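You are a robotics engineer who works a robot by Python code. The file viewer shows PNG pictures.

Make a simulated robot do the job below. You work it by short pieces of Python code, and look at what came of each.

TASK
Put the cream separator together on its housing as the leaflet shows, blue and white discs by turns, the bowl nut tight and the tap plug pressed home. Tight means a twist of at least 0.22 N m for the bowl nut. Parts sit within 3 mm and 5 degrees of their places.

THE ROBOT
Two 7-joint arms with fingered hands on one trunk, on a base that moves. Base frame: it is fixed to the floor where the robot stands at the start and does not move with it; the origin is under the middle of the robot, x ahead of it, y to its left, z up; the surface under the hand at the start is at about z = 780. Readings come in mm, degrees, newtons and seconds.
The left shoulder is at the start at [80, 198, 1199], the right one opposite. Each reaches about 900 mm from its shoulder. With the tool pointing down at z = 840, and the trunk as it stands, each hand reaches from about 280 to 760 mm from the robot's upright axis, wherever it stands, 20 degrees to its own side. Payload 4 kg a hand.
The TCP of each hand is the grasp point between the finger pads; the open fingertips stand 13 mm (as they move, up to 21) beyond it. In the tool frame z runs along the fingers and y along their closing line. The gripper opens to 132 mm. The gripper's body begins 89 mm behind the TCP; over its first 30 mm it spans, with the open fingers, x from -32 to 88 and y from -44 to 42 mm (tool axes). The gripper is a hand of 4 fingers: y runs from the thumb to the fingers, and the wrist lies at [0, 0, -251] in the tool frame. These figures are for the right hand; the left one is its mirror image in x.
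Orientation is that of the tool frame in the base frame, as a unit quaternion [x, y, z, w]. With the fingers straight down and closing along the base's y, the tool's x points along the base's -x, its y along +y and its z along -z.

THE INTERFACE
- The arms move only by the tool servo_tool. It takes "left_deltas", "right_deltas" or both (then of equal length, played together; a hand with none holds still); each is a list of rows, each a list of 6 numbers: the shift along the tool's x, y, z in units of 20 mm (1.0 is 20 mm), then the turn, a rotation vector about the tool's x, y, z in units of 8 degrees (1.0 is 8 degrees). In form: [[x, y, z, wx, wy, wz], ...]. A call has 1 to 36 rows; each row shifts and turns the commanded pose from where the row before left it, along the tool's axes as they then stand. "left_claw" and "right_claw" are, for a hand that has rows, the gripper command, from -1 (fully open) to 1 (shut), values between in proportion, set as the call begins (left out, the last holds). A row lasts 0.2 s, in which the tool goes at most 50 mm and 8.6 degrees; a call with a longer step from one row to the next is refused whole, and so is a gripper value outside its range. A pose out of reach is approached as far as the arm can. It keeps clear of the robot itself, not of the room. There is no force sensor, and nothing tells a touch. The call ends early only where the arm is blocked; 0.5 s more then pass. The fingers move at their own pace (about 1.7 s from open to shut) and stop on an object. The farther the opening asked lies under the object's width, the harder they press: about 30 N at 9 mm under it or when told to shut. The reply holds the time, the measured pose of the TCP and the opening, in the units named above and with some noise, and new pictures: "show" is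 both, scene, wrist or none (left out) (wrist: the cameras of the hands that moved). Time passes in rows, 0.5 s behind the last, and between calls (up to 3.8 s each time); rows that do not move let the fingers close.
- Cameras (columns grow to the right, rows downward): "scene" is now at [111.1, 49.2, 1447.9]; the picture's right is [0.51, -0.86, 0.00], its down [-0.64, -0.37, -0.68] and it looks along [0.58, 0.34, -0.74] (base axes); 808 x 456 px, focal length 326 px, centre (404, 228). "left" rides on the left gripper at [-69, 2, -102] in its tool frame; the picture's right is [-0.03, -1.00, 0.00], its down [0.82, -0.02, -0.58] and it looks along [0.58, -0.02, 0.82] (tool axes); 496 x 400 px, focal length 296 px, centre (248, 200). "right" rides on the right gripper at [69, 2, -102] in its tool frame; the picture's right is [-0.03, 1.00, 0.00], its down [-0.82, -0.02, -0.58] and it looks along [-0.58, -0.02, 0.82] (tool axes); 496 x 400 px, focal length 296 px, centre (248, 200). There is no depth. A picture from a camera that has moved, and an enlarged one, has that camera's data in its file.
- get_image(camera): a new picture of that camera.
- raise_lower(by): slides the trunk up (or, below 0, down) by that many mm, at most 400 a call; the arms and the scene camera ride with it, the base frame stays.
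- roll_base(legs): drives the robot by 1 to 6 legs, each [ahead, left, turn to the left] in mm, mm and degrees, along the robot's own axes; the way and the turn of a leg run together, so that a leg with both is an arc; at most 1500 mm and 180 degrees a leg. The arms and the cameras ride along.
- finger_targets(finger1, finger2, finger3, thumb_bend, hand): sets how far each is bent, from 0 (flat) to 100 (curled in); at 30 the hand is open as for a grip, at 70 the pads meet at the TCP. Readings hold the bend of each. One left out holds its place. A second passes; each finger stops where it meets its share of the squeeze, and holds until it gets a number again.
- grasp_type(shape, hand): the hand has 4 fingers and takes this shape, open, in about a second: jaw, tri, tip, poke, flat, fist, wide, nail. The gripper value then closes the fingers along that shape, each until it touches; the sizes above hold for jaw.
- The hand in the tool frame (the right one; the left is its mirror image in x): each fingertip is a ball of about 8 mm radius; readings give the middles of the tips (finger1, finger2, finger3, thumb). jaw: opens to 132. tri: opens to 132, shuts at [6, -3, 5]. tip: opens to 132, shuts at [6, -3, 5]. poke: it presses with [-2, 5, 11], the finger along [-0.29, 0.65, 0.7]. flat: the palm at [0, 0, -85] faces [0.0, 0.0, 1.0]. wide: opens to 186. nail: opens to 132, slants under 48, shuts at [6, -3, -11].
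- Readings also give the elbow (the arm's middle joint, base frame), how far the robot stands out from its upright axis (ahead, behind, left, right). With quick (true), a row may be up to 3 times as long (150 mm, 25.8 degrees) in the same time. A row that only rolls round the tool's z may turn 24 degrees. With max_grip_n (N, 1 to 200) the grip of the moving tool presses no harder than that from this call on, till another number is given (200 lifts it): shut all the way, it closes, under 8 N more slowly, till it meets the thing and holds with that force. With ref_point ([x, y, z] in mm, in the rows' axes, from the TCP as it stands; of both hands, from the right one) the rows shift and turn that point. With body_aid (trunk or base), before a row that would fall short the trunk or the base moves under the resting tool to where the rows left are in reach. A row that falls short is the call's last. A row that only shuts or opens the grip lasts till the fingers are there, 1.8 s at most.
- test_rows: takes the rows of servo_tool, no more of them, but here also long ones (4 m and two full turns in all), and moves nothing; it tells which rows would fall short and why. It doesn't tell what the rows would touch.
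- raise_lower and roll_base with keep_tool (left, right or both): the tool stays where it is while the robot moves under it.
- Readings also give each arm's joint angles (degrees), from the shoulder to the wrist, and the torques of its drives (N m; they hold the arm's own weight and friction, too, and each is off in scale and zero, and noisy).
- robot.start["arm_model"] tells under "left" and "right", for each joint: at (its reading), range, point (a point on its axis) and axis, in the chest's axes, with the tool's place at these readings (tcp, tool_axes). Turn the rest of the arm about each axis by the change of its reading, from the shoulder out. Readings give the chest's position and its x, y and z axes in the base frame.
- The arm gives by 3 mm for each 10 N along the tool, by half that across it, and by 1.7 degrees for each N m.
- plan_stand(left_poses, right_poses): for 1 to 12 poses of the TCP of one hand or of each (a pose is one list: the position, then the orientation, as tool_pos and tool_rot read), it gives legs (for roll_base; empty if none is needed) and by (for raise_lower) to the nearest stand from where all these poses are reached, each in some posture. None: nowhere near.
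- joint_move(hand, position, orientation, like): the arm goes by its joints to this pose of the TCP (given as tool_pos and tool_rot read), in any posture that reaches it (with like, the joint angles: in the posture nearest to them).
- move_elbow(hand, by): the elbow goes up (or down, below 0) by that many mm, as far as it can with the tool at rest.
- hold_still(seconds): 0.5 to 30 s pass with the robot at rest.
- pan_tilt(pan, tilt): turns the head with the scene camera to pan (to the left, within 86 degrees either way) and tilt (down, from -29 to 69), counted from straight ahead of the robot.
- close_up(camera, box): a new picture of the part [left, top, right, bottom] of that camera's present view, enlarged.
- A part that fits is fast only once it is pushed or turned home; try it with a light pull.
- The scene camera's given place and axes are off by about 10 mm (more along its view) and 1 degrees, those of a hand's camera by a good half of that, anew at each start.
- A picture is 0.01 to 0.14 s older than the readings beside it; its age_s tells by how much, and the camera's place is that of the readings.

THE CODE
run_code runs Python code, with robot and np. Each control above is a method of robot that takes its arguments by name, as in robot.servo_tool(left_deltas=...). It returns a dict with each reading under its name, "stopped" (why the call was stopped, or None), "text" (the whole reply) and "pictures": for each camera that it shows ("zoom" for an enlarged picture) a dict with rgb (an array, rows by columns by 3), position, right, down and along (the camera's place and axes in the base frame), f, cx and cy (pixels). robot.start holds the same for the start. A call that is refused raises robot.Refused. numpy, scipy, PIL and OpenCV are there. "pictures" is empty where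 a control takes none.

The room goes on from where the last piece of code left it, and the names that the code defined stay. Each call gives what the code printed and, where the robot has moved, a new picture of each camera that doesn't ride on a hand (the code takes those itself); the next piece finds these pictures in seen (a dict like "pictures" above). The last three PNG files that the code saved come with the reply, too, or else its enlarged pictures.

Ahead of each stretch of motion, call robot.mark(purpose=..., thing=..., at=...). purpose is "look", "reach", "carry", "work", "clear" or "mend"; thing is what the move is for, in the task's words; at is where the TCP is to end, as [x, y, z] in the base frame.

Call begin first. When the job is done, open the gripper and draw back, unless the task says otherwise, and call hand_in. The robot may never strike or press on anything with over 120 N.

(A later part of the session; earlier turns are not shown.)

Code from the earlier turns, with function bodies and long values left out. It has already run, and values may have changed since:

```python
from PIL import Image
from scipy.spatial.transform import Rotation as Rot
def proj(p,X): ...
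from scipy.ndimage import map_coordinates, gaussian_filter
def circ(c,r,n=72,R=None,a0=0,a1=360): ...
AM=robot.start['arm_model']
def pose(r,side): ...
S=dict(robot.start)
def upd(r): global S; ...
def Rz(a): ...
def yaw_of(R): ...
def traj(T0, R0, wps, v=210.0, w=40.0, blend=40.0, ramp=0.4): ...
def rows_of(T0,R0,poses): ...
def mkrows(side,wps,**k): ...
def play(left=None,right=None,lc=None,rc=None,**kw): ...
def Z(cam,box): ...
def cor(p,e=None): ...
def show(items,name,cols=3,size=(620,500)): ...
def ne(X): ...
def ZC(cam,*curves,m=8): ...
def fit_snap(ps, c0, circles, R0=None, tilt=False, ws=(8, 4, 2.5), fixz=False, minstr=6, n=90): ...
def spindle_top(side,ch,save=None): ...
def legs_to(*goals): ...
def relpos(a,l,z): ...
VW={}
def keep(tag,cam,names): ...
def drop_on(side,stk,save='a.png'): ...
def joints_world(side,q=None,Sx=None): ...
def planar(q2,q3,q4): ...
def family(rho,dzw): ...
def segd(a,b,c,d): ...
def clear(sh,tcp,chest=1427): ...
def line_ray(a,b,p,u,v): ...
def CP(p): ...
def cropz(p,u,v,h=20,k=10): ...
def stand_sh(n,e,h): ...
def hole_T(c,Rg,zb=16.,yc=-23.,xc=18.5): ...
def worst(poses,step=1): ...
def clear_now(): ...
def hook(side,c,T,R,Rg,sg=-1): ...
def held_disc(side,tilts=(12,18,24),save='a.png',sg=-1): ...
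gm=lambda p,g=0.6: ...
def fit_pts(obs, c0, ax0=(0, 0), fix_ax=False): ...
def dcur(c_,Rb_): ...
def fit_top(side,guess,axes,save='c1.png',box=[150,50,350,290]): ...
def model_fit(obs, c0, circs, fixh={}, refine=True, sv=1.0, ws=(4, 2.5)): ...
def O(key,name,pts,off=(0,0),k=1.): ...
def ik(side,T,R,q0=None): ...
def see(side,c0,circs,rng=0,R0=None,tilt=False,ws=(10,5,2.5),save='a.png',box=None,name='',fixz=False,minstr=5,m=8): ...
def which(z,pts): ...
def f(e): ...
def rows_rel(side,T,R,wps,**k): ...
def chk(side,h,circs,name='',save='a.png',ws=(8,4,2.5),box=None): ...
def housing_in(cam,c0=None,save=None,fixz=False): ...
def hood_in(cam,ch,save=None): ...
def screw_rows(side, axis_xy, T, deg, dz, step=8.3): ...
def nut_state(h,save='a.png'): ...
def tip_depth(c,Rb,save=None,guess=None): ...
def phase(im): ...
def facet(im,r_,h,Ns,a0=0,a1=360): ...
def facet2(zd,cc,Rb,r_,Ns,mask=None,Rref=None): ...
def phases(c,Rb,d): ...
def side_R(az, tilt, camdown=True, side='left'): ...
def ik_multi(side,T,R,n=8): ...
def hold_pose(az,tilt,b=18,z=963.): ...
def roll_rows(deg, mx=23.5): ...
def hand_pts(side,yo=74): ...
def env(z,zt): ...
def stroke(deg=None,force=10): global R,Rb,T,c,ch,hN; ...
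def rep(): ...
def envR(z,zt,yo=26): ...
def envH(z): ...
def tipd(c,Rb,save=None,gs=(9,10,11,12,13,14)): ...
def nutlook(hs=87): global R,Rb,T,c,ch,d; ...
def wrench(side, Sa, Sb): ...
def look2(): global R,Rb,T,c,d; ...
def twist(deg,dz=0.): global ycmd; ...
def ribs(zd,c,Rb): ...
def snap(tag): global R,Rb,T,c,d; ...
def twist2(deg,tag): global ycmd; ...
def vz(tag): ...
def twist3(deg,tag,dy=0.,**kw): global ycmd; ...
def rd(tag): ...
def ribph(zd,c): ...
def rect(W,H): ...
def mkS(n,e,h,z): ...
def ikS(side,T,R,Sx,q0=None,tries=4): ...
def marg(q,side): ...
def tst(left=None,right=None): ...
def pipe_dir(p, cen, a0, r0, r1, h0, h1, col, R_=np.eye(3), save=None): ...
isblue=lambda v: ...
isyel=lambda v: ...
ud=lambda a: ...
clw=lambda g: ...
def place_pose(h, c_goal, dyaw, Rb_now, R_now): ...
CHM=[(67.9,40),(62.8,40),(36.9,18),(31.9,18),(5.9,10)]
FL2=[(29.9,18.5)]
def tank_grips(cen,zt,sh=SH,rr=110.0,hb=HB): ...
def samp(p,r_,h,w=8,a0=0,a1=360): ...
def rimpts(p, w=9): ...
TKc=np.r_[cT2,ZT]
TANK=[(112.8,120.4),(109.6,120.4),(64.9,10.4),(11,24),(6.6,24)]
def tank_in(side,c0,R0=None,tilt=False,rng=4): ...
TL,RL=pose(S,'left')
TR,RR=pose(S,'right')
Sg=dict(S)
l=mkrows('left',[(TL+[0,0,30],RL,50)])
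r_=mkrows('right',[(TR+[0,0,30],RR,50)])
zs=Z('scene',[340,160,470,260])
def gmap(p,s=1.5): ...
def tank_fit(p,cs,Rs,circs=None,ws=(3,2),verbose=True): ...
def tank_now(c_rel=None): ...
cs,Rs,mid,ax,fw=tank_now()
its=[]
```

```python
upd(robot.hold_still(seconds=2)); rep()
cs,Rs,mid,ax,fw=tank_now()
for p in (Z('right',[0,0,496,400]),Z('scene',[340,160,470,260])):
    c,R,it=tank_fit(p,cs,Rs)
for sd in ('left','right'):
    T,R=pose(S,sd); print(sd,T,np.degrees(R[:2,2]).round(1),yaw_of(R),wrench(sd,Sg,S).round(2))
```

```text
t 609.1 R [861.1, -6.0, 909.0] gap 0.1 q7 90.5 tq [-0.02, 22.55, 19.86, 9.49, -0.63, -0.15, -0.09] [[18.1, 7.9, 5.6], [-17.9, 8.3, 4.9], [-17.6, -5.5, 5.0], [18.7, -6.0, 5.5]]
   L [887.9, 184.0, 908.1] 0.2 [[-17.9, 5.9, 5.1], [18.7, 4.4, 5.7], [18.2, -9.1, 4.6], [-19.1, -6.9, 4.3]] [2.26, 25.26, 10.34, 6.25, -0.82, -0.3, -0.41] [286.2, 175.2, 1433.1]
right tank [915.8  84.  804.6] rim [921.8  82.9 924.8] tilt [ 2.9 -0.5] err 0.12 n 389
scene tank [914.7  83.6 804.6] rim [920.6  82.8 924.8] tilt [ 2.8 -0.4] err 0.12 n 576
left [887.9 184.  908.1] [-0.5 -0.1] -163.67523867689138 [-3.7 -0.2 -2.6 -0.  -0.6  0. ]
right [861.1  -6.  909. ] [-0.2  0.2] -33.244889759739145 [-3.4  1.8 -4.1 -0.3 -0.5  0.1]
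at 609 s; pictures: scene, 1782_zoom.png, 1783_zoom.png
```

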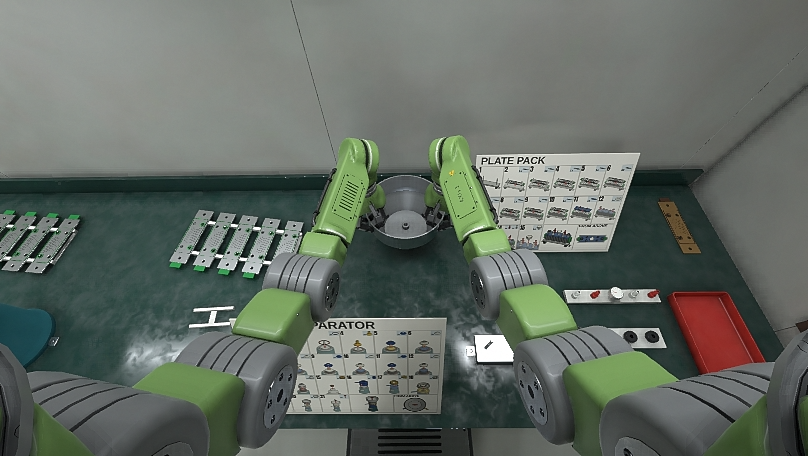

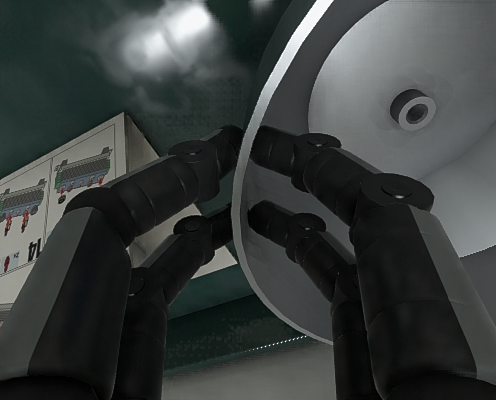

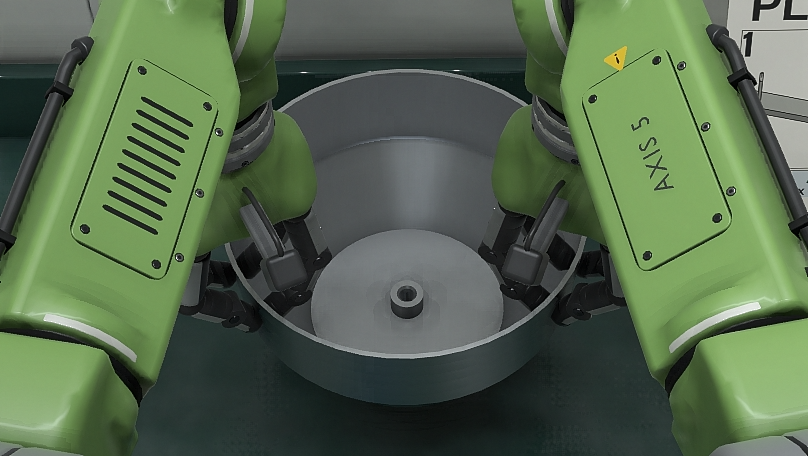

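```python
def both_rows(steps,piv=None,**k):
    # steps: list of (shift of the pivot, rotation matrix, speed): rigid motion of both hands
    TL,RL=pose(S,'left'); TR,RR=pose(S,'right'); piv=(TL+TR)/2 if piv is None else np.array(piv,float)
    ps=traj(piv,np.eye(3),[(piv+np.array(s[0],float),s[1],s[2]) for s in steps],**k)
    return (rows_of(TL,RL,[(p+Q@(TL-piv),Q@RL) for p,Q in ps]),rows_of(TR,RR,[(p+Q@(TR-piv),Q@RR) for p,Q in ps]))
def lev_of(R):
    a=np.cross(R[:,2],[0,0,1.]); n=np.linalg.norm(a); return Rot.from_rotvec(a/n*np.arcsin(n)).as_matrix() if n>1e-6 else np.eye(3)
Q=lev_of(R)
l,r_=both_rows([([0,0,282],Q,100)],ramp=0.8)
tst(l,r_)
for sd in ('left','right'):
    T,R_=pose(S,sd); q=None
    for dz in (0,70,140,210,282):
        q,e=ik(sd,T+[0,0,dz],Q@R_,q); print(sd,dz,q,e)
    print(AM[sd]['range'])
```

```text
19 rows: every row is in reach
left 0 [-11.  27.  22.  40. 145. 109.  90.] 0.0
left 70 [-11.  22.  35.  42. 137. 124.  82.] 0.0
left 140 [-11.  20.  48.  39. 129. 137.  74.] 0.0
left 210 [-11.  22.  61.  30. 121. 147.  66.] 0.0
left 282 [-11.  27.  72.  16. 114. 155.  59.] 0.0
[[-107.0, 107.0], [-66.0, 124.0], [-26.0, 95.0], [2.0, 147.0], [-164.0, 164.0], [-164.0, 164.0], [-172.0, 172.0]]
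right 0 [-11.  27.  22.  41. 145. 110.  91.] 0.0
right 70 [-11.  22.  34.  43. 137. 125.  83.] 0.0
right 140 [-11.  21.  47.  40. 128. 137.  74.] 0.0
right 210 [-11.  22.  60.  31. 120. 148.  66.] 0.0
right 282 [-11.  28.  71.  17. 113. 156.  59.] 0.0
[[-107.0, 107.0], [-66.0, 124.0], [-26.0, 95.0], [2.0, 147.0], [-164.0, 164.0], [-164.0, 164.0], [-172.0, 172.0]]
at 609 s; pictures: scene
```

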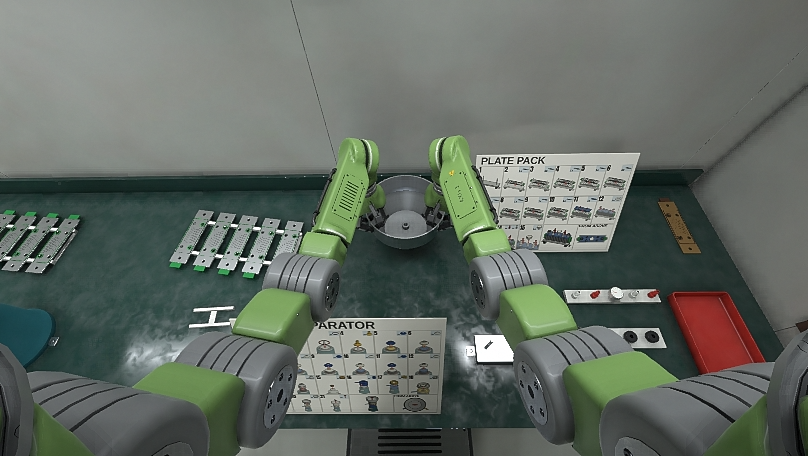

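```python
robot.mark(purpose='carry',thing='tank',at=[float(S['right_tool_pos'][0]),float(S['right_tool_pos'][1]),1190.])
l,r_=both_rows([([0,0,140],Q,90)],ramp=0.6)
play(left=l,right=r_,max_grip_n=20); rep()
def tank_all(box=None,cams=('left','right','scene'),prev=None):
    cs,Rs,mid,ax,fw=tank_now(); its=[]; out={}
    for cam in cams:
        p=Z(cam,[0,0,496,400]) if cam!='scene' else ZC('scene',circ(cs[len(cs)//4]+[0,0,120],125),circ(cs[len(cs)//4],110),m=4)
        c,R,it=tank_fit(p,cs,Rs); its.append(it); out[cam]=(c,R)
    show(its,'v.png',cols=3,size=(660,530))
    TL,RL=pose(S,'left'); TR,RR=pose(S,'right'); print('span',np.linalg.norm(TL-TR).round(1),'mid',mid.round(1))
    return out
o=tank_all()
for sd in ('left','right'):
    T,R=pose(S,sd); print(sd,T,np.degrees(R[:2,2]).round(1),round(yaw_of(R),1),S[sd+'_joint angles'])
```

```text
t 612.5 R [861.7, -5.0, 1049.7] gap 0.1 q7 73.5 tq [-2.18, 22.34, 22.44, 10.37, -0.2, 0.15, -0.03] [[17.8, 6.9, 4.3], [-17.6, 6.9, 5.1], [-18.0, -5.8, 3.6], [18.6, -6.3, 4.1]]
   L [887.3, 184.6, 1050.1] 0.2 [[-17.9, 5.9, 5.1], [18.0, 5.7, 5.3], [18.2, -9.1, 4.6], [-19.4, -6.1, 3.7]] [0.36, 24.55, 11.16, 6.3, -0.15, -0.06, -0.45] [286.2, 175.2, 1433.1]
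left tank [914.   83.1 948.6] rim [ 921.3   81.9 1068.8] tilt [ 3.5 -0.6] err 0.16 n 395
right tank [912.7  84.9 946.7] rim [ 920.2   82.9 1066.8] tilt [ 3.6 -1. ] err 0.14 n 387
scene tank [913.1  84.7 945.4] rim [ 920.4   83.2 1065.6] tilt [ 3.5 -0.7] err 0.17 n 544
span 191.3 mid [ 874.5   89.8 1049.9]
left [ 887.3  184.6 1050.1] [-0.5 -0.1] -163.6 [-11.2, 18.8, 49.3, 40.1, 127.4, 138.5, 73.1]
right [ 861.7   -5.  1049.7] [-0.4  0.4] -33.6 [-10.9, 19.7, 47.9, 40.3, 127.6, 138.4, 73.5]
at 613 s; pictures: scene, v.png
```

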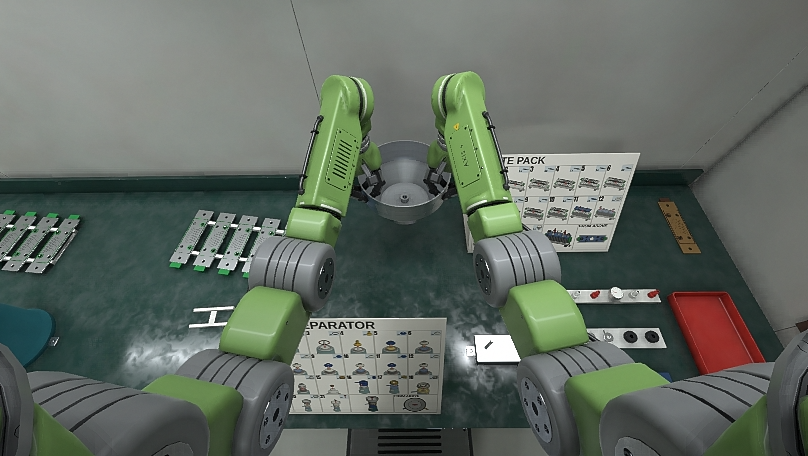

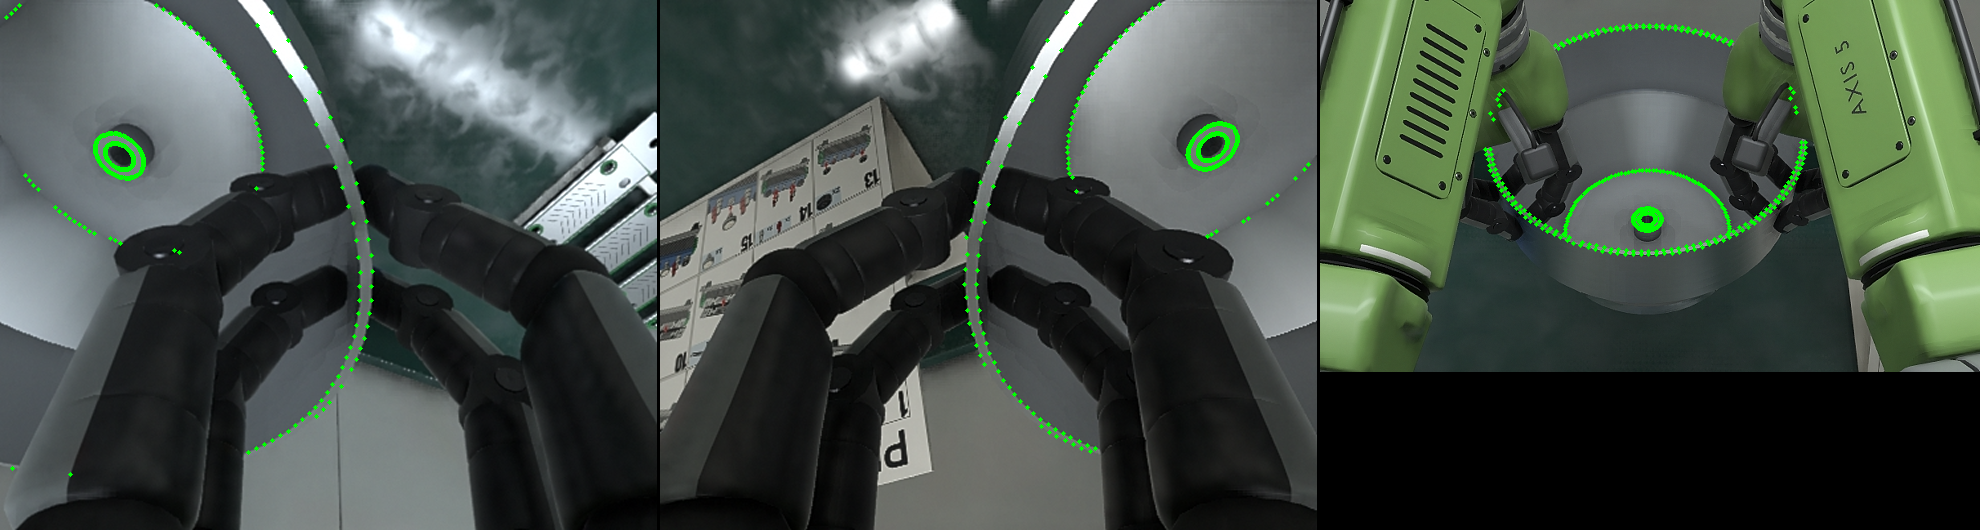

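```python
Q=lev_of(o['scene'][1]); print(np.degrees(Rot.from_matrix(Q).as_rotvec()))
l,r_=both_rows([([0,0,140],Q,90)],ramp=0.6)
if tst(l,r_):
    play(left=l,right=r_); rep()
    o=tank_all()
    for sd in ('left','right'):
        T,R=pose(S,sd); print(sd,T,np.degrees(R[:2,2]).round(1),round(yaw_of(R),1),S[sd+'_joint angles'],S[sd+'_elbow'])
```

```text
[-0.7 -3.5  0. ]
11 rows: every row is in reach
t 615.1 R [860.3, -6.5, 1190.9] gap 0.1 q7 62.8 tq [-1.3, 22.86, 20.41, 9.17, -0.36, -0.12, -0.08] [[17.8, 6.9, 4.3], [-17.6, 6.9, 5.1], [-18.0, -5.8, 3.6], [18.6, -6.3, 4.1]]
   L [885.8, 185.2, 1191.3] 0.2 [[-17.9, 5.9, 5.1], [17.6, 4.0, 5.0], [18.2, -9.1, 4.6], [-17.6, -5.8, 3.6]] [0.96, 24.99, 10.37, 5.75, -0.55, -0.33, -0.54] [286.2, 175.1, 1433.1]
left tank [ 919.7   83.6 1089.6] rim [ 921.1   83.8 1210. ] tilt [0.7 0.1] err 0.18 n 392
right tank [ 917.2   84.4 1087.6] rim [ 918.5   83.8 1208. ] tilt [ 0.7 -0.3] err 0.14 n 387
scene tank [ 917.8   83.8 1087.3] rim [ 919.1   83.7 1207.7] tilt [ 0.6 -0. ] err 0.20 n 465
span 193.4 mid [ 873.    89.4 1191.1]
left [ 885.8  185.2 1191.3] [ 2.9 -0.7] -163.8 [-11.4, 20.8, 77.0, 19.7, 116.3, 151.9, 62.4] [594.3, 285.3, 1335.8]
right [ 860.3   -6.5 1190.9] [ 3.  -0.5] -33.5 [-11.4, 21.9, 75.8, 19.8, 115.8, 152.1, 62.8] [553.1, -17.3, 1334.7]
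at 615 s; pictures: scene, v.png
```

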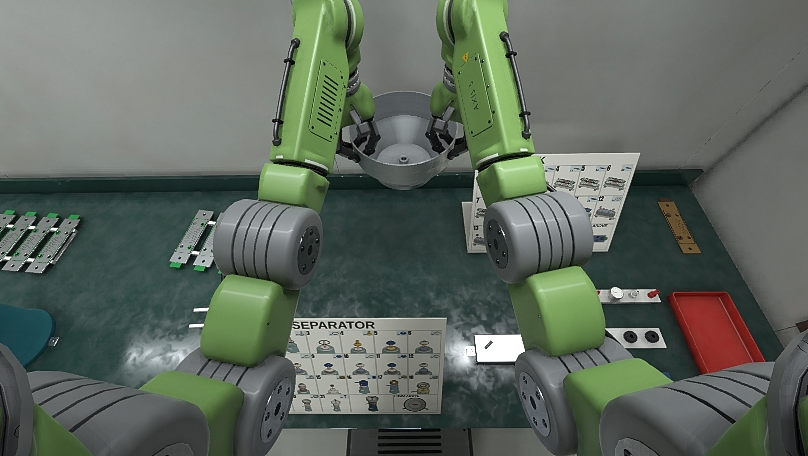

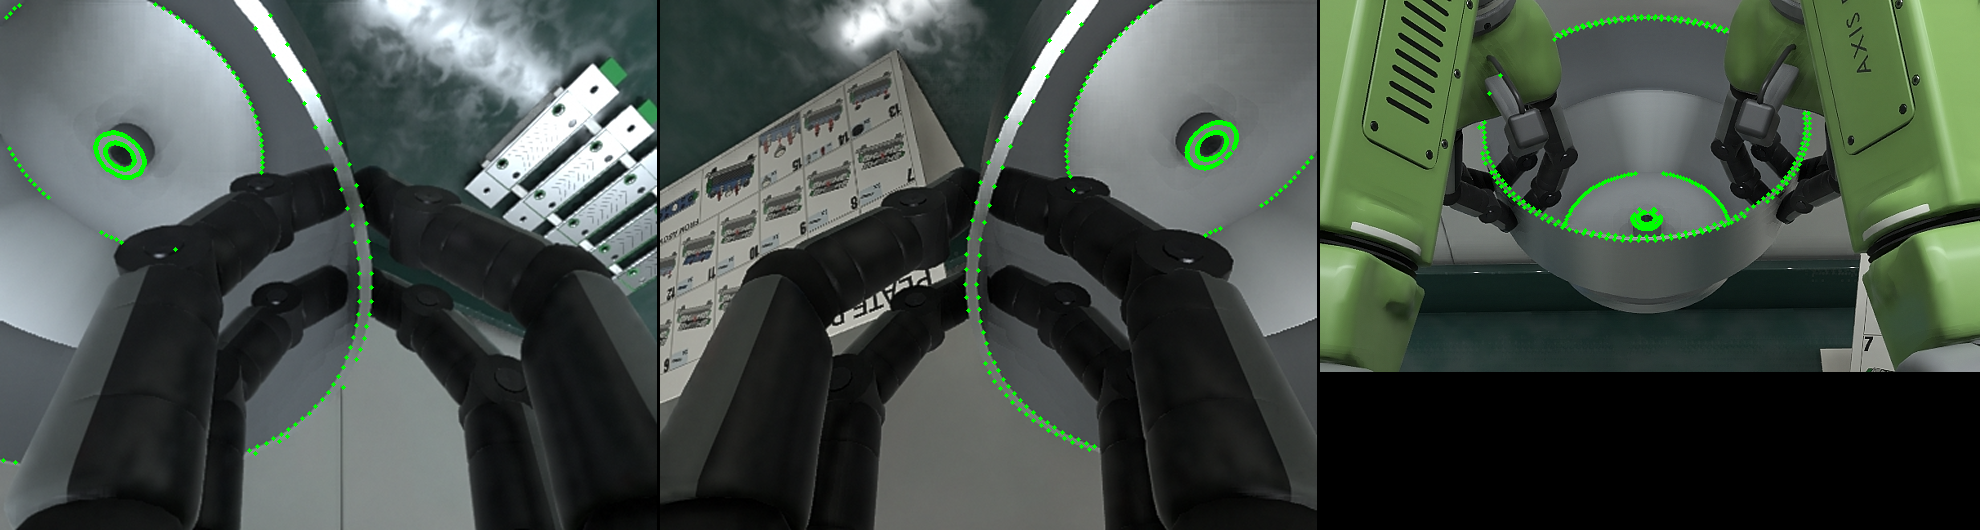

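```python
x,y,h=S['robot x, y, heading']; print(x,y,h,ne([x,y]))
cT=(o['scene'][0]+o['right'][0])/2
rel=Rz(h).T@(cT-[x,y,0]); print('rel',rel)
Bf=np.r_[749.5,1163.3,0]-Rz(-8.6)@np.r_[rel[:2],0]; print('final base',Bf,ne(Bf))
nf,ef=ne(Bf)
# stop 135 mm nearer the bench, along the robot's own heading
B1=Bf+135*ud(-8.6); n1,e1=ne(B1); print(n1,e1)
legs=legs_to((112,270,-2.3),(n1,e1,-2.3)); print(legs)
TRr=Rz(h).T@(np.array(S['right_tool_pos'])-[x,y,0])
robot.mark(purpose='carry',thing='tank',at=[float(v) for v in Bf+Rz(-8.6)@TRr])
r=upd(robot.roll_base(legs=legs)); print(r['stopped'],r['robot x, y, heading'],ne(r['robot x, y, heading'][:2])); rep()
o=tank_all()
```

```text
282.3 173.1 -8.2 [261.6 203. ]
rel [ 641.4    2.5 1087.5]
final base [ 114.9 1256.8    0. ] [ -23.7 1261.8]
111.23222127340925 1256.3835611168975
[[-151.95393718411265, 61.44060666876052, -0.40000000000000036], [-40.35250063256833, 985.5581133644648, 0.0]]
None [241.7, 1245.8, -8.1] [ 103.5 1264.8]
t 622.0 R [824.5, 1064.9, 1189.8] gap 0.1 q7 62.8 tq [-0.48, 22.91, 20.33, 10.03, -0.44, -0.29, -0.01] [[17.8, 6.9, 4.3], [-17.6, 6.9, 5.1], [-18.0, -5.8, 3.6], [17.8, -6.4, 4.3]]
   L [846.2, 1254.7, 1190.9] 0.2 [[-17.9, 5.9, 5.1], [17.6, 4.0, 5.0], [18.2, -9.1, 4.6], [-19.0, -6.6, 4.2]] [1.85, 25.11, 10.45, 6.06, -0.61, -0.48, -0.48] [248.4, 1243.9, 1432.9]
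left tank [ 881.8 1154.4 1090.3] rim [ 883.1 1154.2 1210.7] tilt [ 0.6 -0.1] err 0.18 n 411
right tank [ 880.4 1155.6 1088.6] rim [ 881.7 1154.7 1209. ] tilt [ 0.6 -0.4] err 0.14 n 406
scene tank [ 880.3 1154.9 1088. ] rim [ 881.3 1154.5 1208.4] tilt [ 0.5 -0.2] err 0.16 n 540
span 191.0 mid [ 835.4 1159.8 1190.4]
at 622 s; pictures: scene, v.png
```

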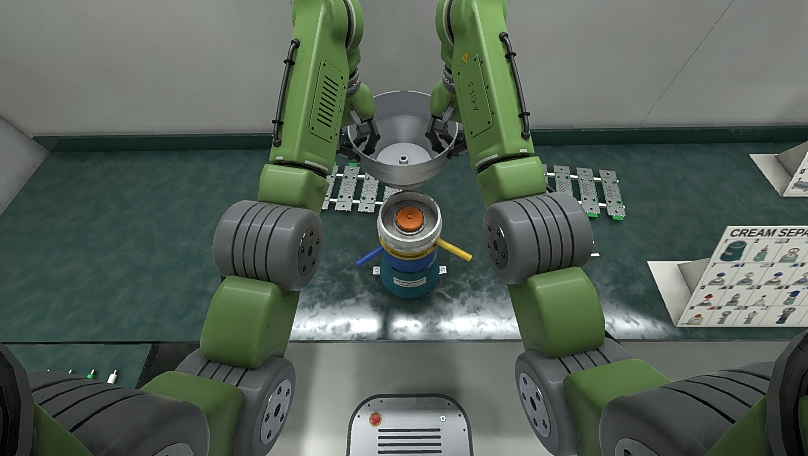

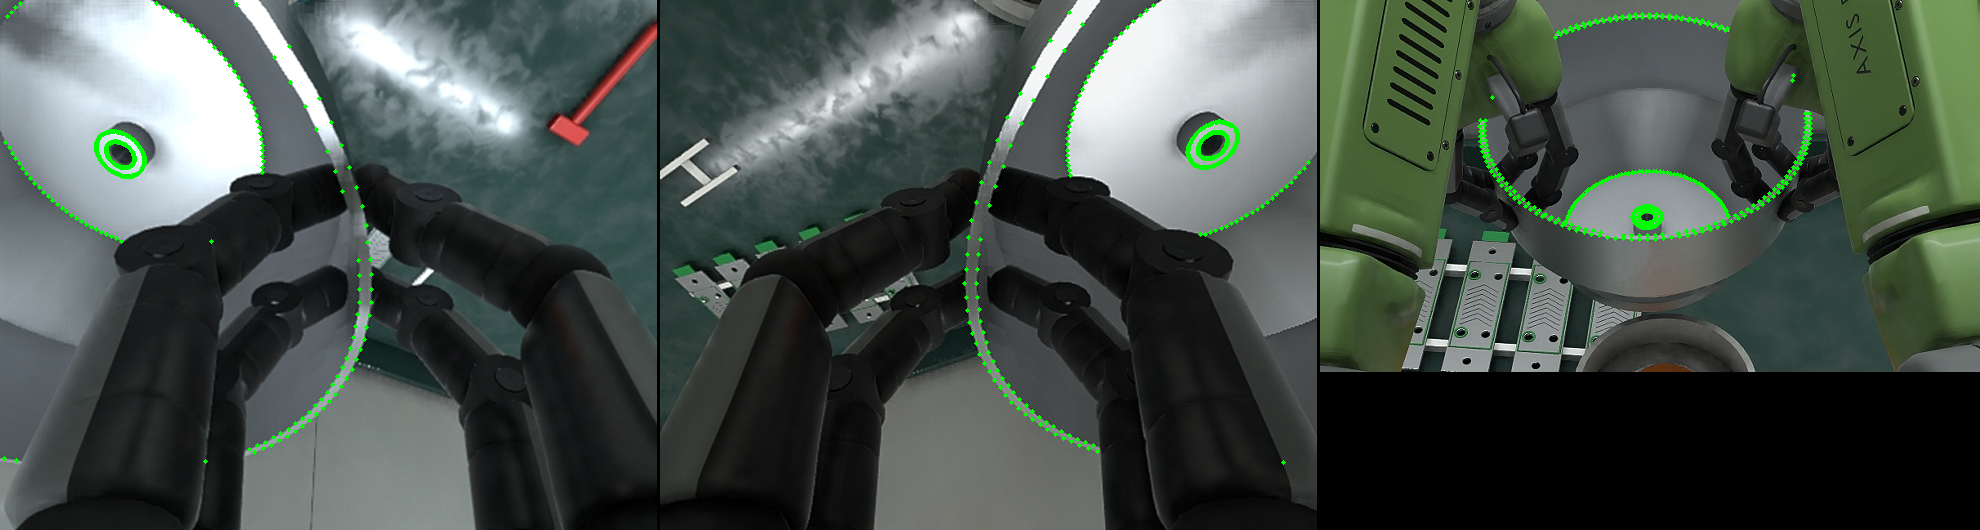

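```python
print(CHM,FL2)
VW[('plug','l10')]=Z('left',[380,0,496,130])
zc=ZC('scene',circ([749.5,1163.3,1072],75),circ([749.5,1163.3,1020],75),m=3)
c,R,e,g=fit_snap(zc,[749.5,1163.3,1032.3],CHM[:2],ws=(8,4,2.5),minstr=4,n=140); print('free z',c.round(1),e,sum(len(x[1]) for x in g))
c2,R2,e2,g2=fit_snap(zc,[c[0],c[1],1032.3],CHM[:2],ws=(4,2.5),minstr=4,n=140,fixz=True); print('fixed z',c2.round(1),e2)
zb=Z('scene',[345,140,475,230])
show([(zc,[x[1] for x in g],[]),(zb,[],[circ(o['scene'][0],73.9,90)])],'v.png',cols=2,size=(950,700))
```

```text
[(67.9, 40), (62.8, 40), (36.9, 18), (31.9, 18), (5.9, 10)] [(29.9, 18.5)]
free z [ 749.7 1162.1 1032.7] 0.12107015608882206 273
fixed z [ 749.9 1162.  1032.3] 0.14631015157250182
at 622 s; pictures: v.png
```

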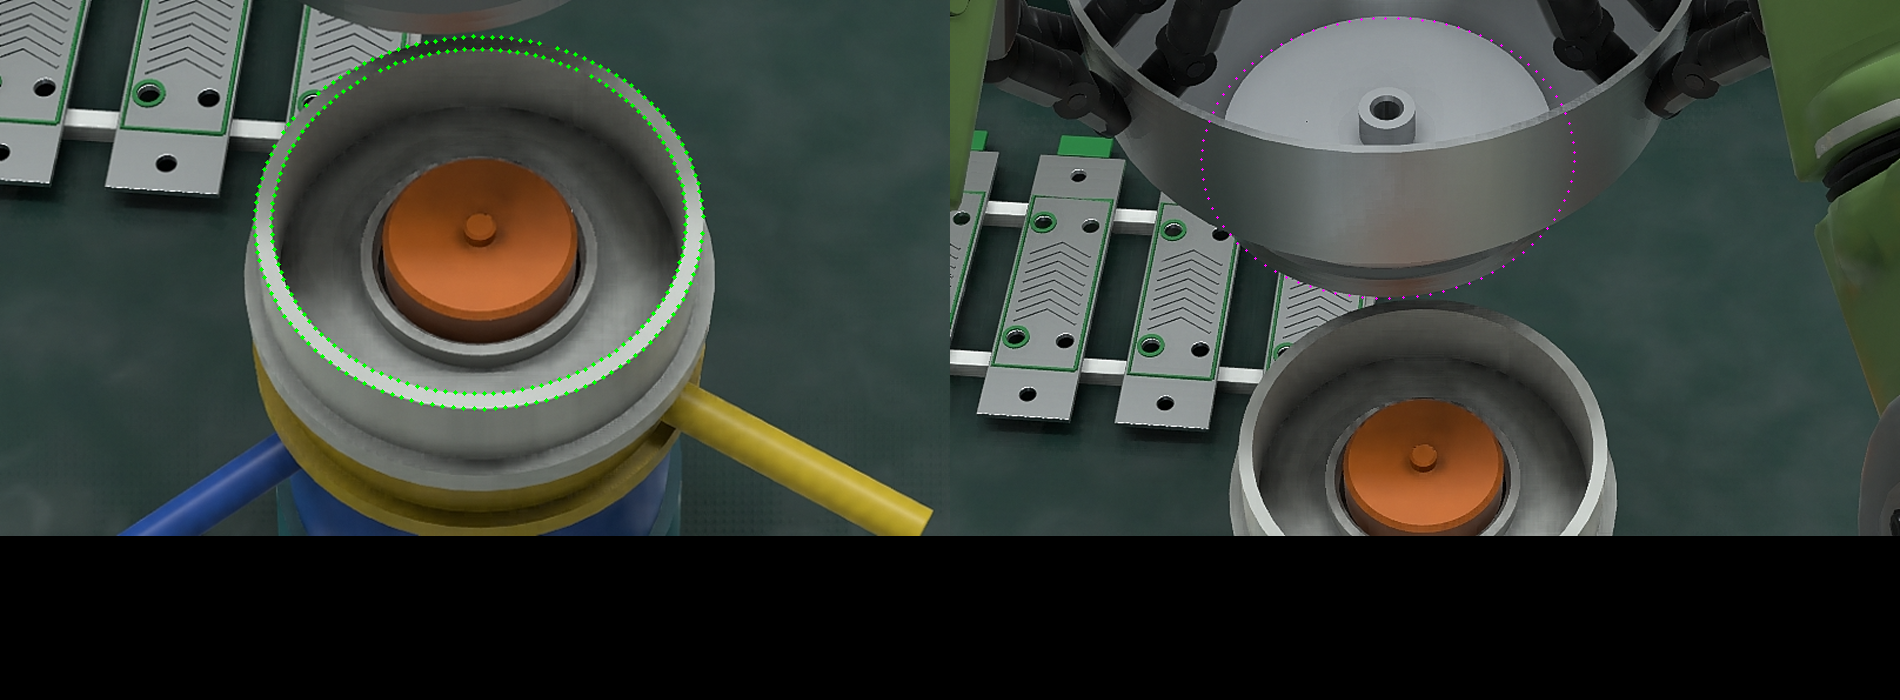

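```python
CC=np.array([749.8,1162.3,1032.4])
x,y,h=S['robot x, y, heading']; d=CC-o['scene'][0]; d[2]=0; dl=Rz(h).T@d; print(dl)
robot.mark(purpose='carry',thing='tank',at=[float(v) for v in np.array(S['right_tool_pos'])+d])
r=upd(robot.roll_base(legs=[[float(dl[0]),float(dl[1]),0.]])); print(r['stopped'],r['robot x, y, heading'],ne(r['robot x, y, heading'][:2])); rep()
o=tank_all()
zb=ZC('scene',circ([749.5,1163.3,1130],100),circ([749.5,1163.3,960],100),m=3)
show([(zb,[],[]),(zb,[],[circ(o['scene'][0],73.9,90),circ(CC+[0,0,40],67.9,90)])],'w.png',cols=2,size=(950,600))
```

```text
[-130.2  -11.1    0. ]
None [113.1, 1253.8, -8.2] [ -25.2 1258.6]
t 623.9 R [688.0, 1074.0, 1194.2] gap 0.1 q7 62.9 tq [-0.1, 21.36, 21.26, 9.29, -0.35, -0.26, -0.06] [[17.8, 6.9, 4.3], [-17.6, 6.9, 5.1], [-17.4, -6.8, 4.8], [17.8, -6.4, 4.3]]
   L [713.0, 1263.7, 1193.5] 0.2 [[-17.9, 5.9, 5.1], [17.6, 4.0, 5.0], [18.2, -9.1, 4.6], [-19.0, -6.6, 4.2]] [1.76, 23.61, 10.76, 5.42, -0.35, -0.35, -0.5] [111.0, 1254.4, 1434.3]
left tank [ 746.4 1162.6 1093.2] rim [ 747.4 1162.7 1213.6] tilt [0.5 0.1] err 0.20 n 415
right tank [ 745.5 1163.1 1090.8] rim [ 746.3 1162.6 1211.2] tilt [ 0.4 -0.3] err 0.14 n 407
scene tank [ 743.6 1163.1 1091.4] rim [ 744.2 1163.  1211.8] tilt [ 0.3 -0.1] err 0.17 n 539
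span 191.3 mid [ 700.5 1168.8 1193.8]
at 624 s; pictures: scene, v.png, w.png
```

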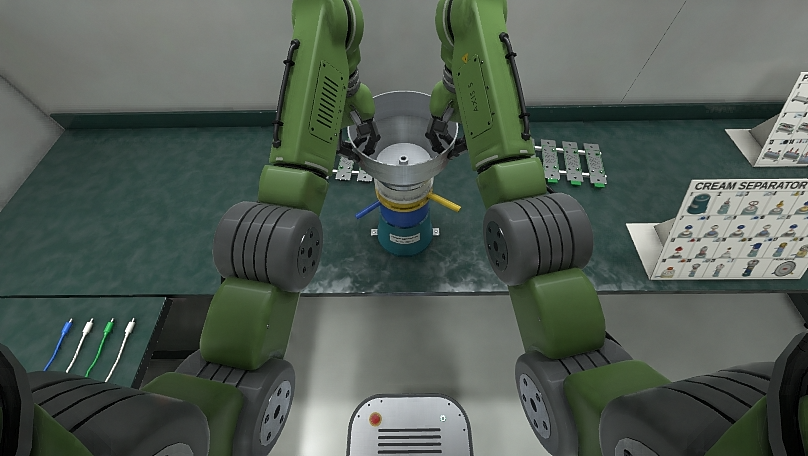

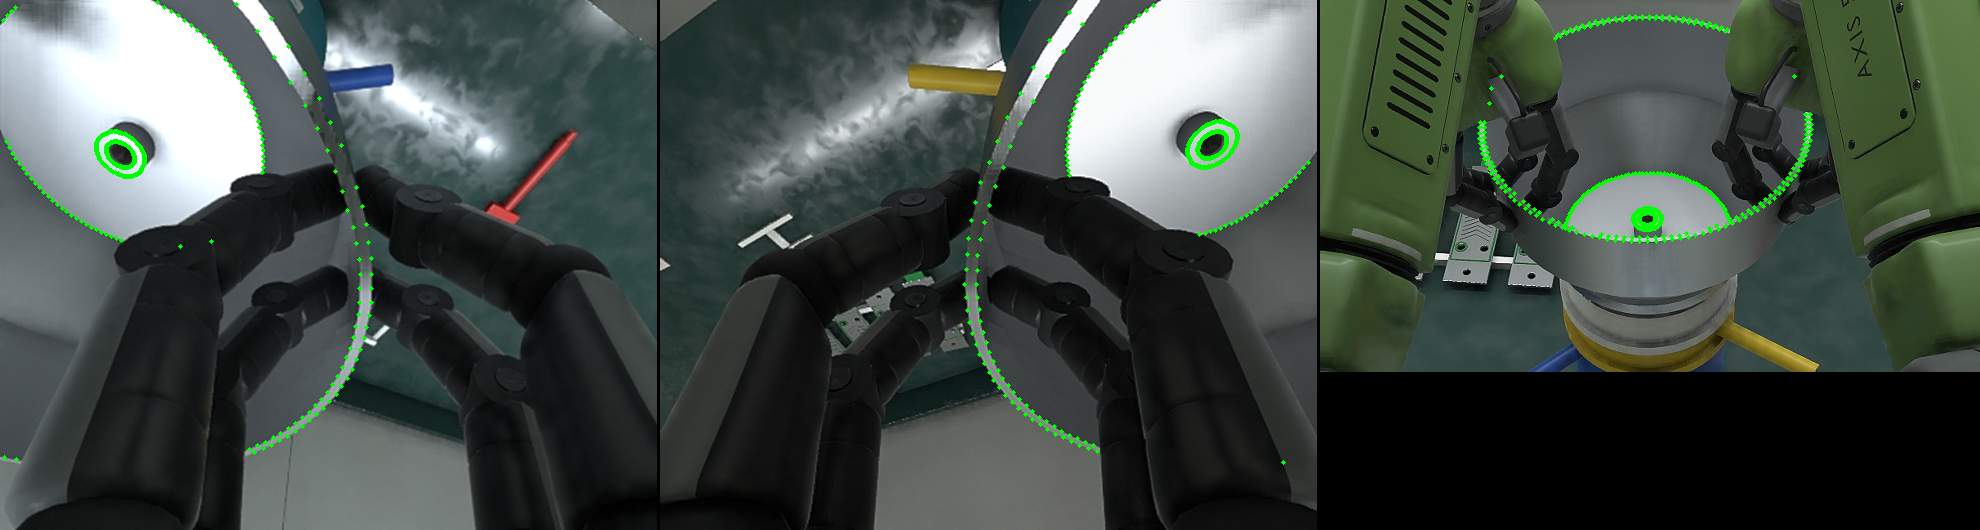

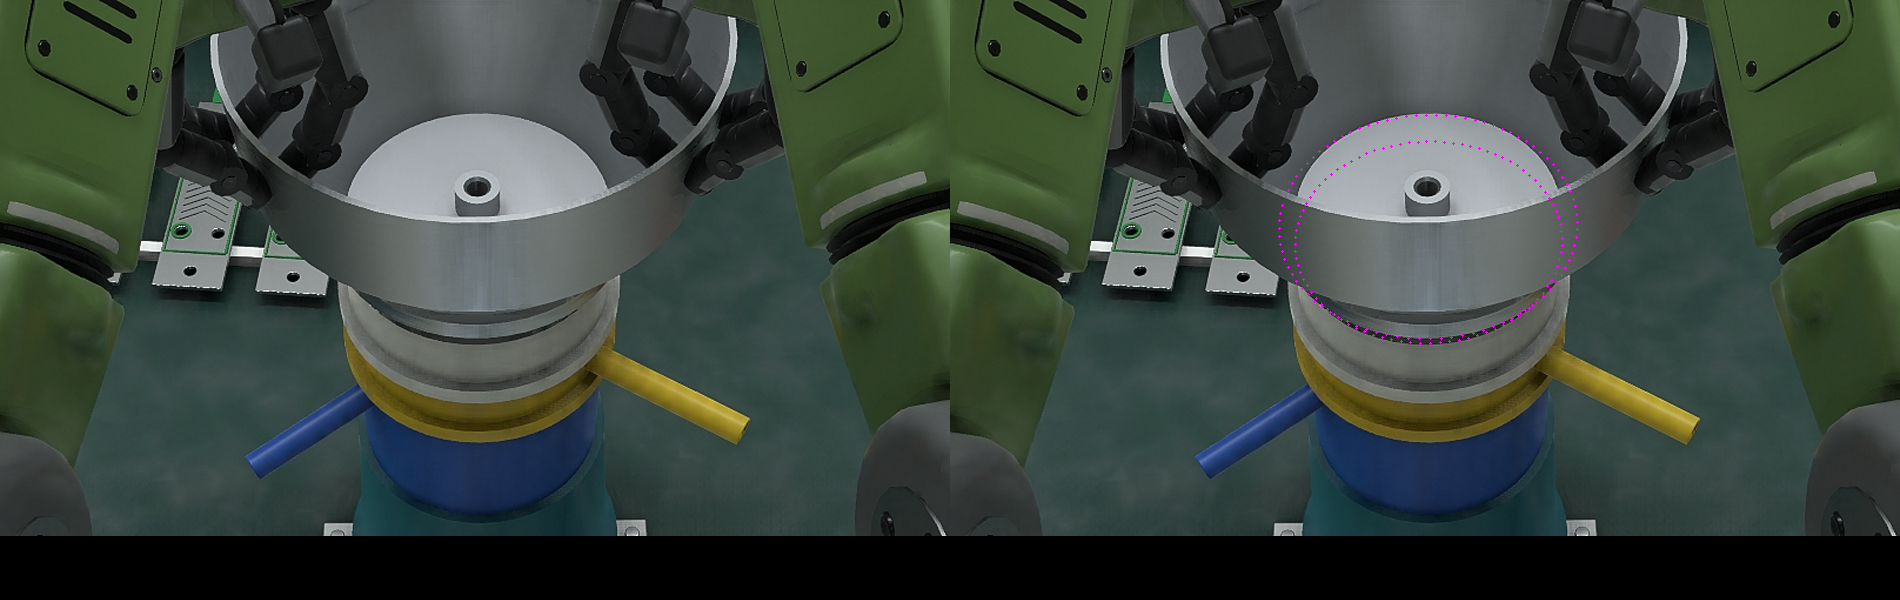

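```python
VW[('plug','l11')]=Z('left',[340,70,470,200])
upd(robot.hold_still(seconds=0.5)); print(S['robot x, y, heading'],S['chest position'],S['right_tool_pos'],S['left_tool_pos'])
o=tank_all()
zb=ZC('scene',circ([749.5,1163.3,1090],80),circ([749.5,1163.3,1000],80),m=2)
hb=-8.2+180
for nm,cs_ in (('rim',[(67.9,40,hb-45,hb+45)]),('skirt',[(73.9,0,hb-75,hb+75)])):
    c2,R2,e2,g2=fit_snap(zb,CC,cs_,ws=(5,3),minstr=4,n=90,fixz=True); print(nm,c2.round(1),e2,len(g2[0][1]))
    if nm=='rim': ga=g2
show([(zb,[],[]),(zb,[ga[0][1],g2[0][1]],[circ(o['scene'][0],73.9,90),circ(CC+[0,0,40],67.9,90),circ(CC,73.9,90)])],'w.png',cols=2,size=(950,600))
```

```text
[112.0, 1256.4, -8.4] [118.8, 1252.7, 1432.5] [693.1, 1072.8, 1190.7] [717.0, 1261.9, 1191.3]
left tank [ 752.3 1162.  1091.3] rim [ 753.3 1162.  1211.7] tilt [0.5 0. ] err 0.20 n 412
right tank [ 750.6 1162.3 1088.3] rim [ 752.2 1161.7 1208.7] tilt [ 0.8 -0.3] err 0.16 n 402
scene tank [ 750.7 1162.5 1088.3] rim [ 751.8 1162.2 1208.7] tilt [ 0.5 -0.1] err 0.16 n 537
span 190.6 mid [ 705.  1167.4 1191. ]
rim [ 748.6 1162.8 1032.4] 0.07784552476557957 90
skirt [ 748.5 1162.8 1032.4] 0.09968014733528785 86
at 624 s; pictures: scene, v.png, w.png
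```

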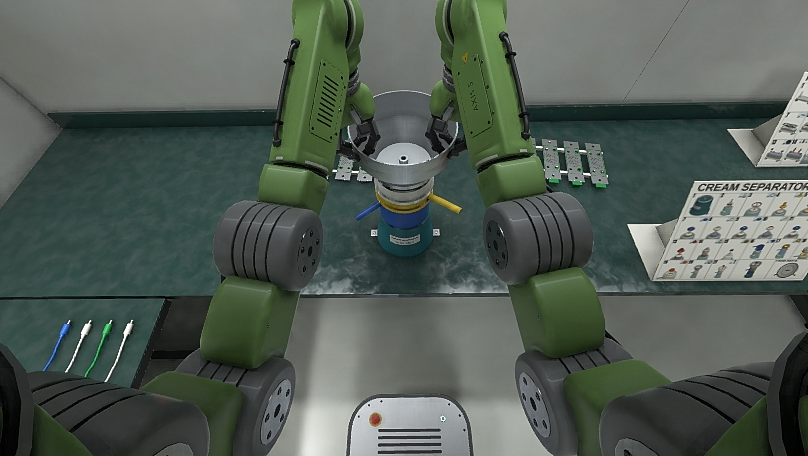

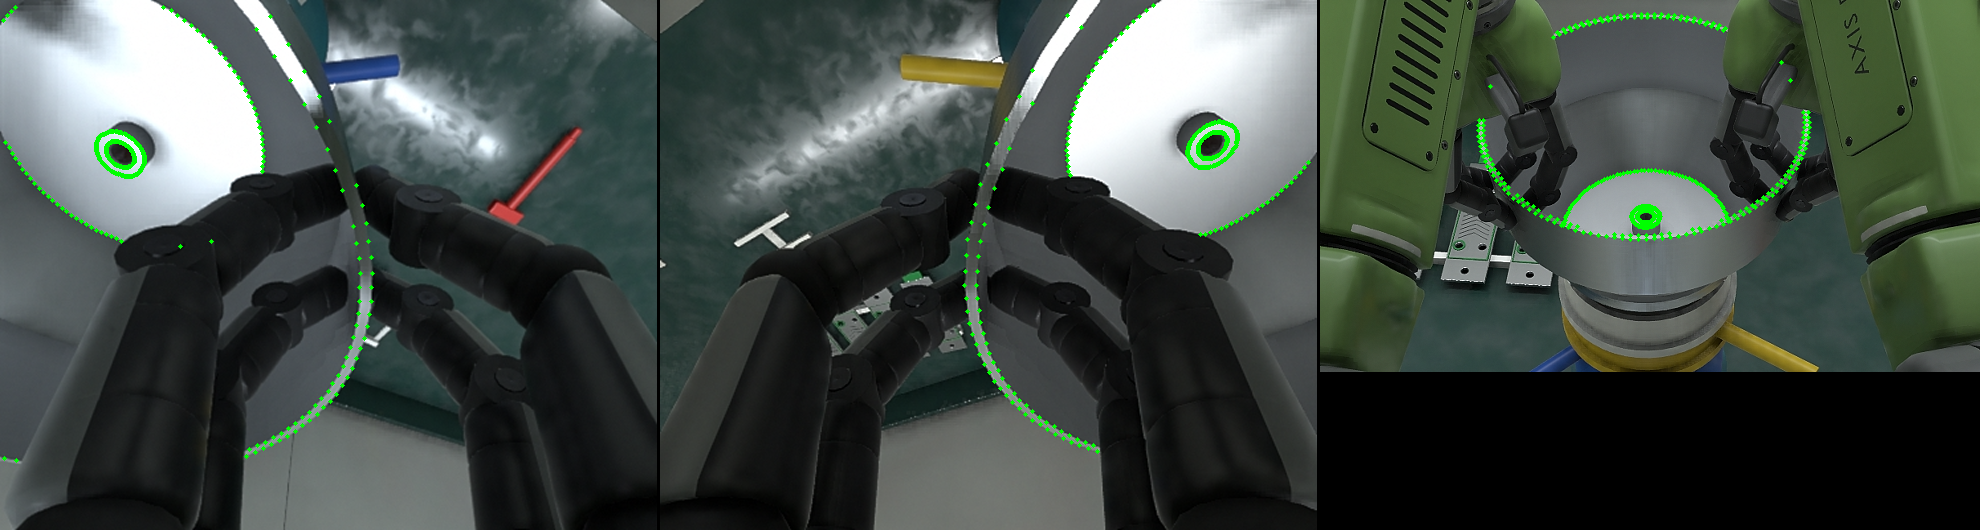

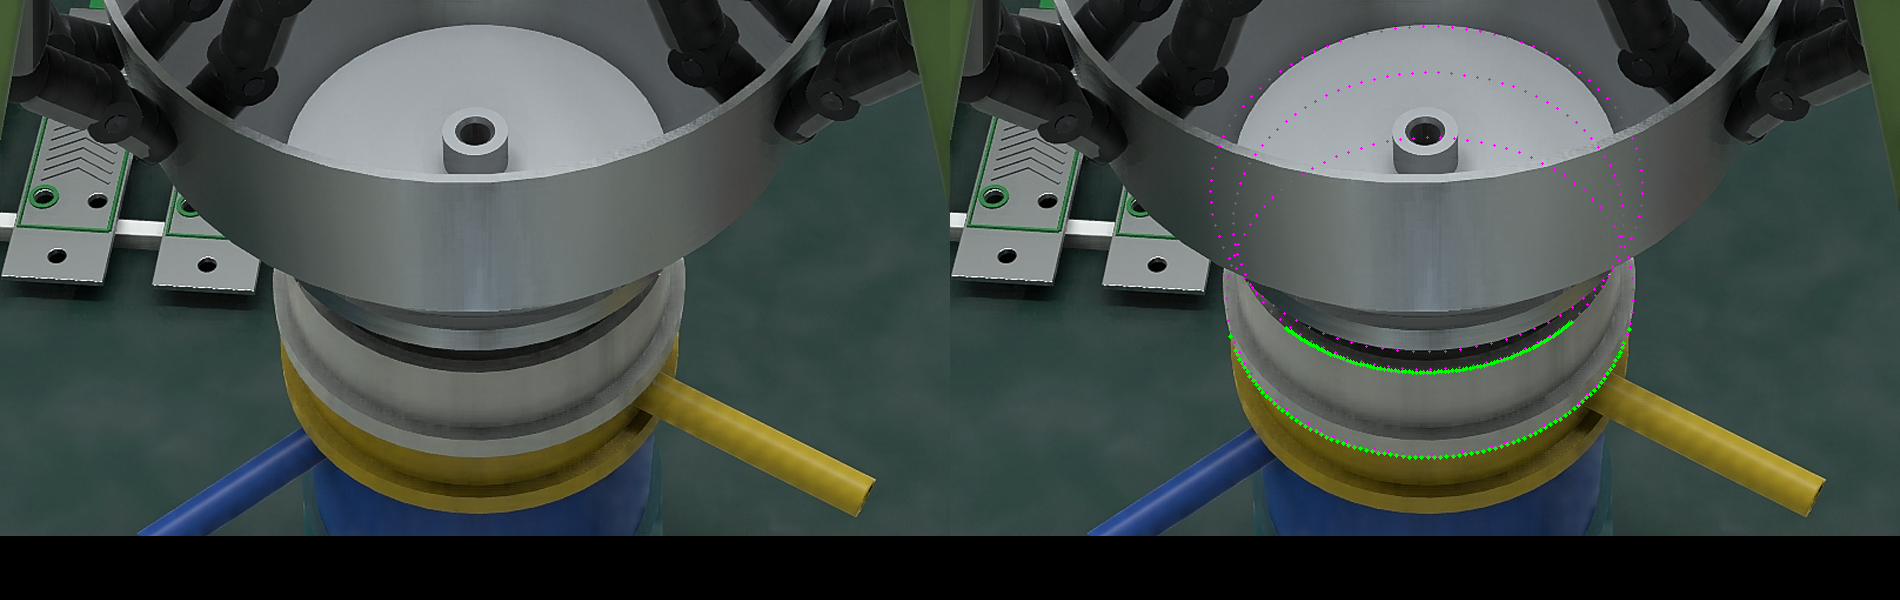

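```python
for i in range(2):
    upd(robot.hold_still(seconds=1.0)); print(S['robot x, y, heading'],S['chest position'],S['right_tool_pos'],S['left_tool_pos'])
def tank_vs_chamber(rim=True):
    o=tank_all()
    zb=ZC('scene',circ([749.5,1163.3,1090],80),circ([749.5,1163.3,1000],80),m=2); gs=[]; res={}
    for nm,c0,cs_ in (('rim',CC,[(67.9,40,hb-45,hb+45)]),('skirt',CC,[(73.9,0,hb-75,hb+75)]),('tank skirt',o['scene'][0],[(73.9,0,hb-35,hb+35)])):
        if nm=='rim' and not rim: continue
        try:
            c2,R2,e2,g2=fit_snap(zb,c0,cs_,ws=(4,3),minstr=4,n=90,fixz=True); print(nm,c2.round(1),round(e2,2),len(g2[0][1])); gs.append(g2[0][1]); res[nm]=c2
        except Exception as ex: print(nm,'failed',ex)
    show([(zb,[],[]),(zb,gs,[])],'w.png',cols=2,size=(950,600))
    return o,res
o,res=tank_vs_chamber()
```

```text
[111.7, 1256.4, -8.4] [117.3, 1255.3, 1433.1] [692.0, 1073.4, 1191.0] [716.9, 1262.8, 1192.5]
[111.7, 1256.4, -8.4] [118.7, 1253.8, 1432.6] [692.7, 1074.3, 1190.9] [716.7, 1263.2, 1191.2]
left tank [ 752.1 1162.  1090.8] rim [ 753.4 1162.  1211.2] tilt [0.6 0. ] err 0.21 n 413
right tank [ 750.5 1162.3 1087.7] rim [ 752.3 1161.7 1208.1] tilt [ 0.8 -0.3] err 0.15 n 407
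scene tank [ 750.1 1162.6 1087.8] rim [ 751.4 1162.4 1208.2] tilt [ 0.6 -0.1] err 0.15 n 537
span 190.4 mid [ 704.7 1168.8 1191.1]
rim [ 750.1 1162.8 1032.4] 0.07 90
skirt [ 750.  1162.8 1032.4] 0.1 88
tank skirt [ 750.7 1162.5 1087.8] 0.11 90
at 626 s; pictures: scene, v.png, w.png
```

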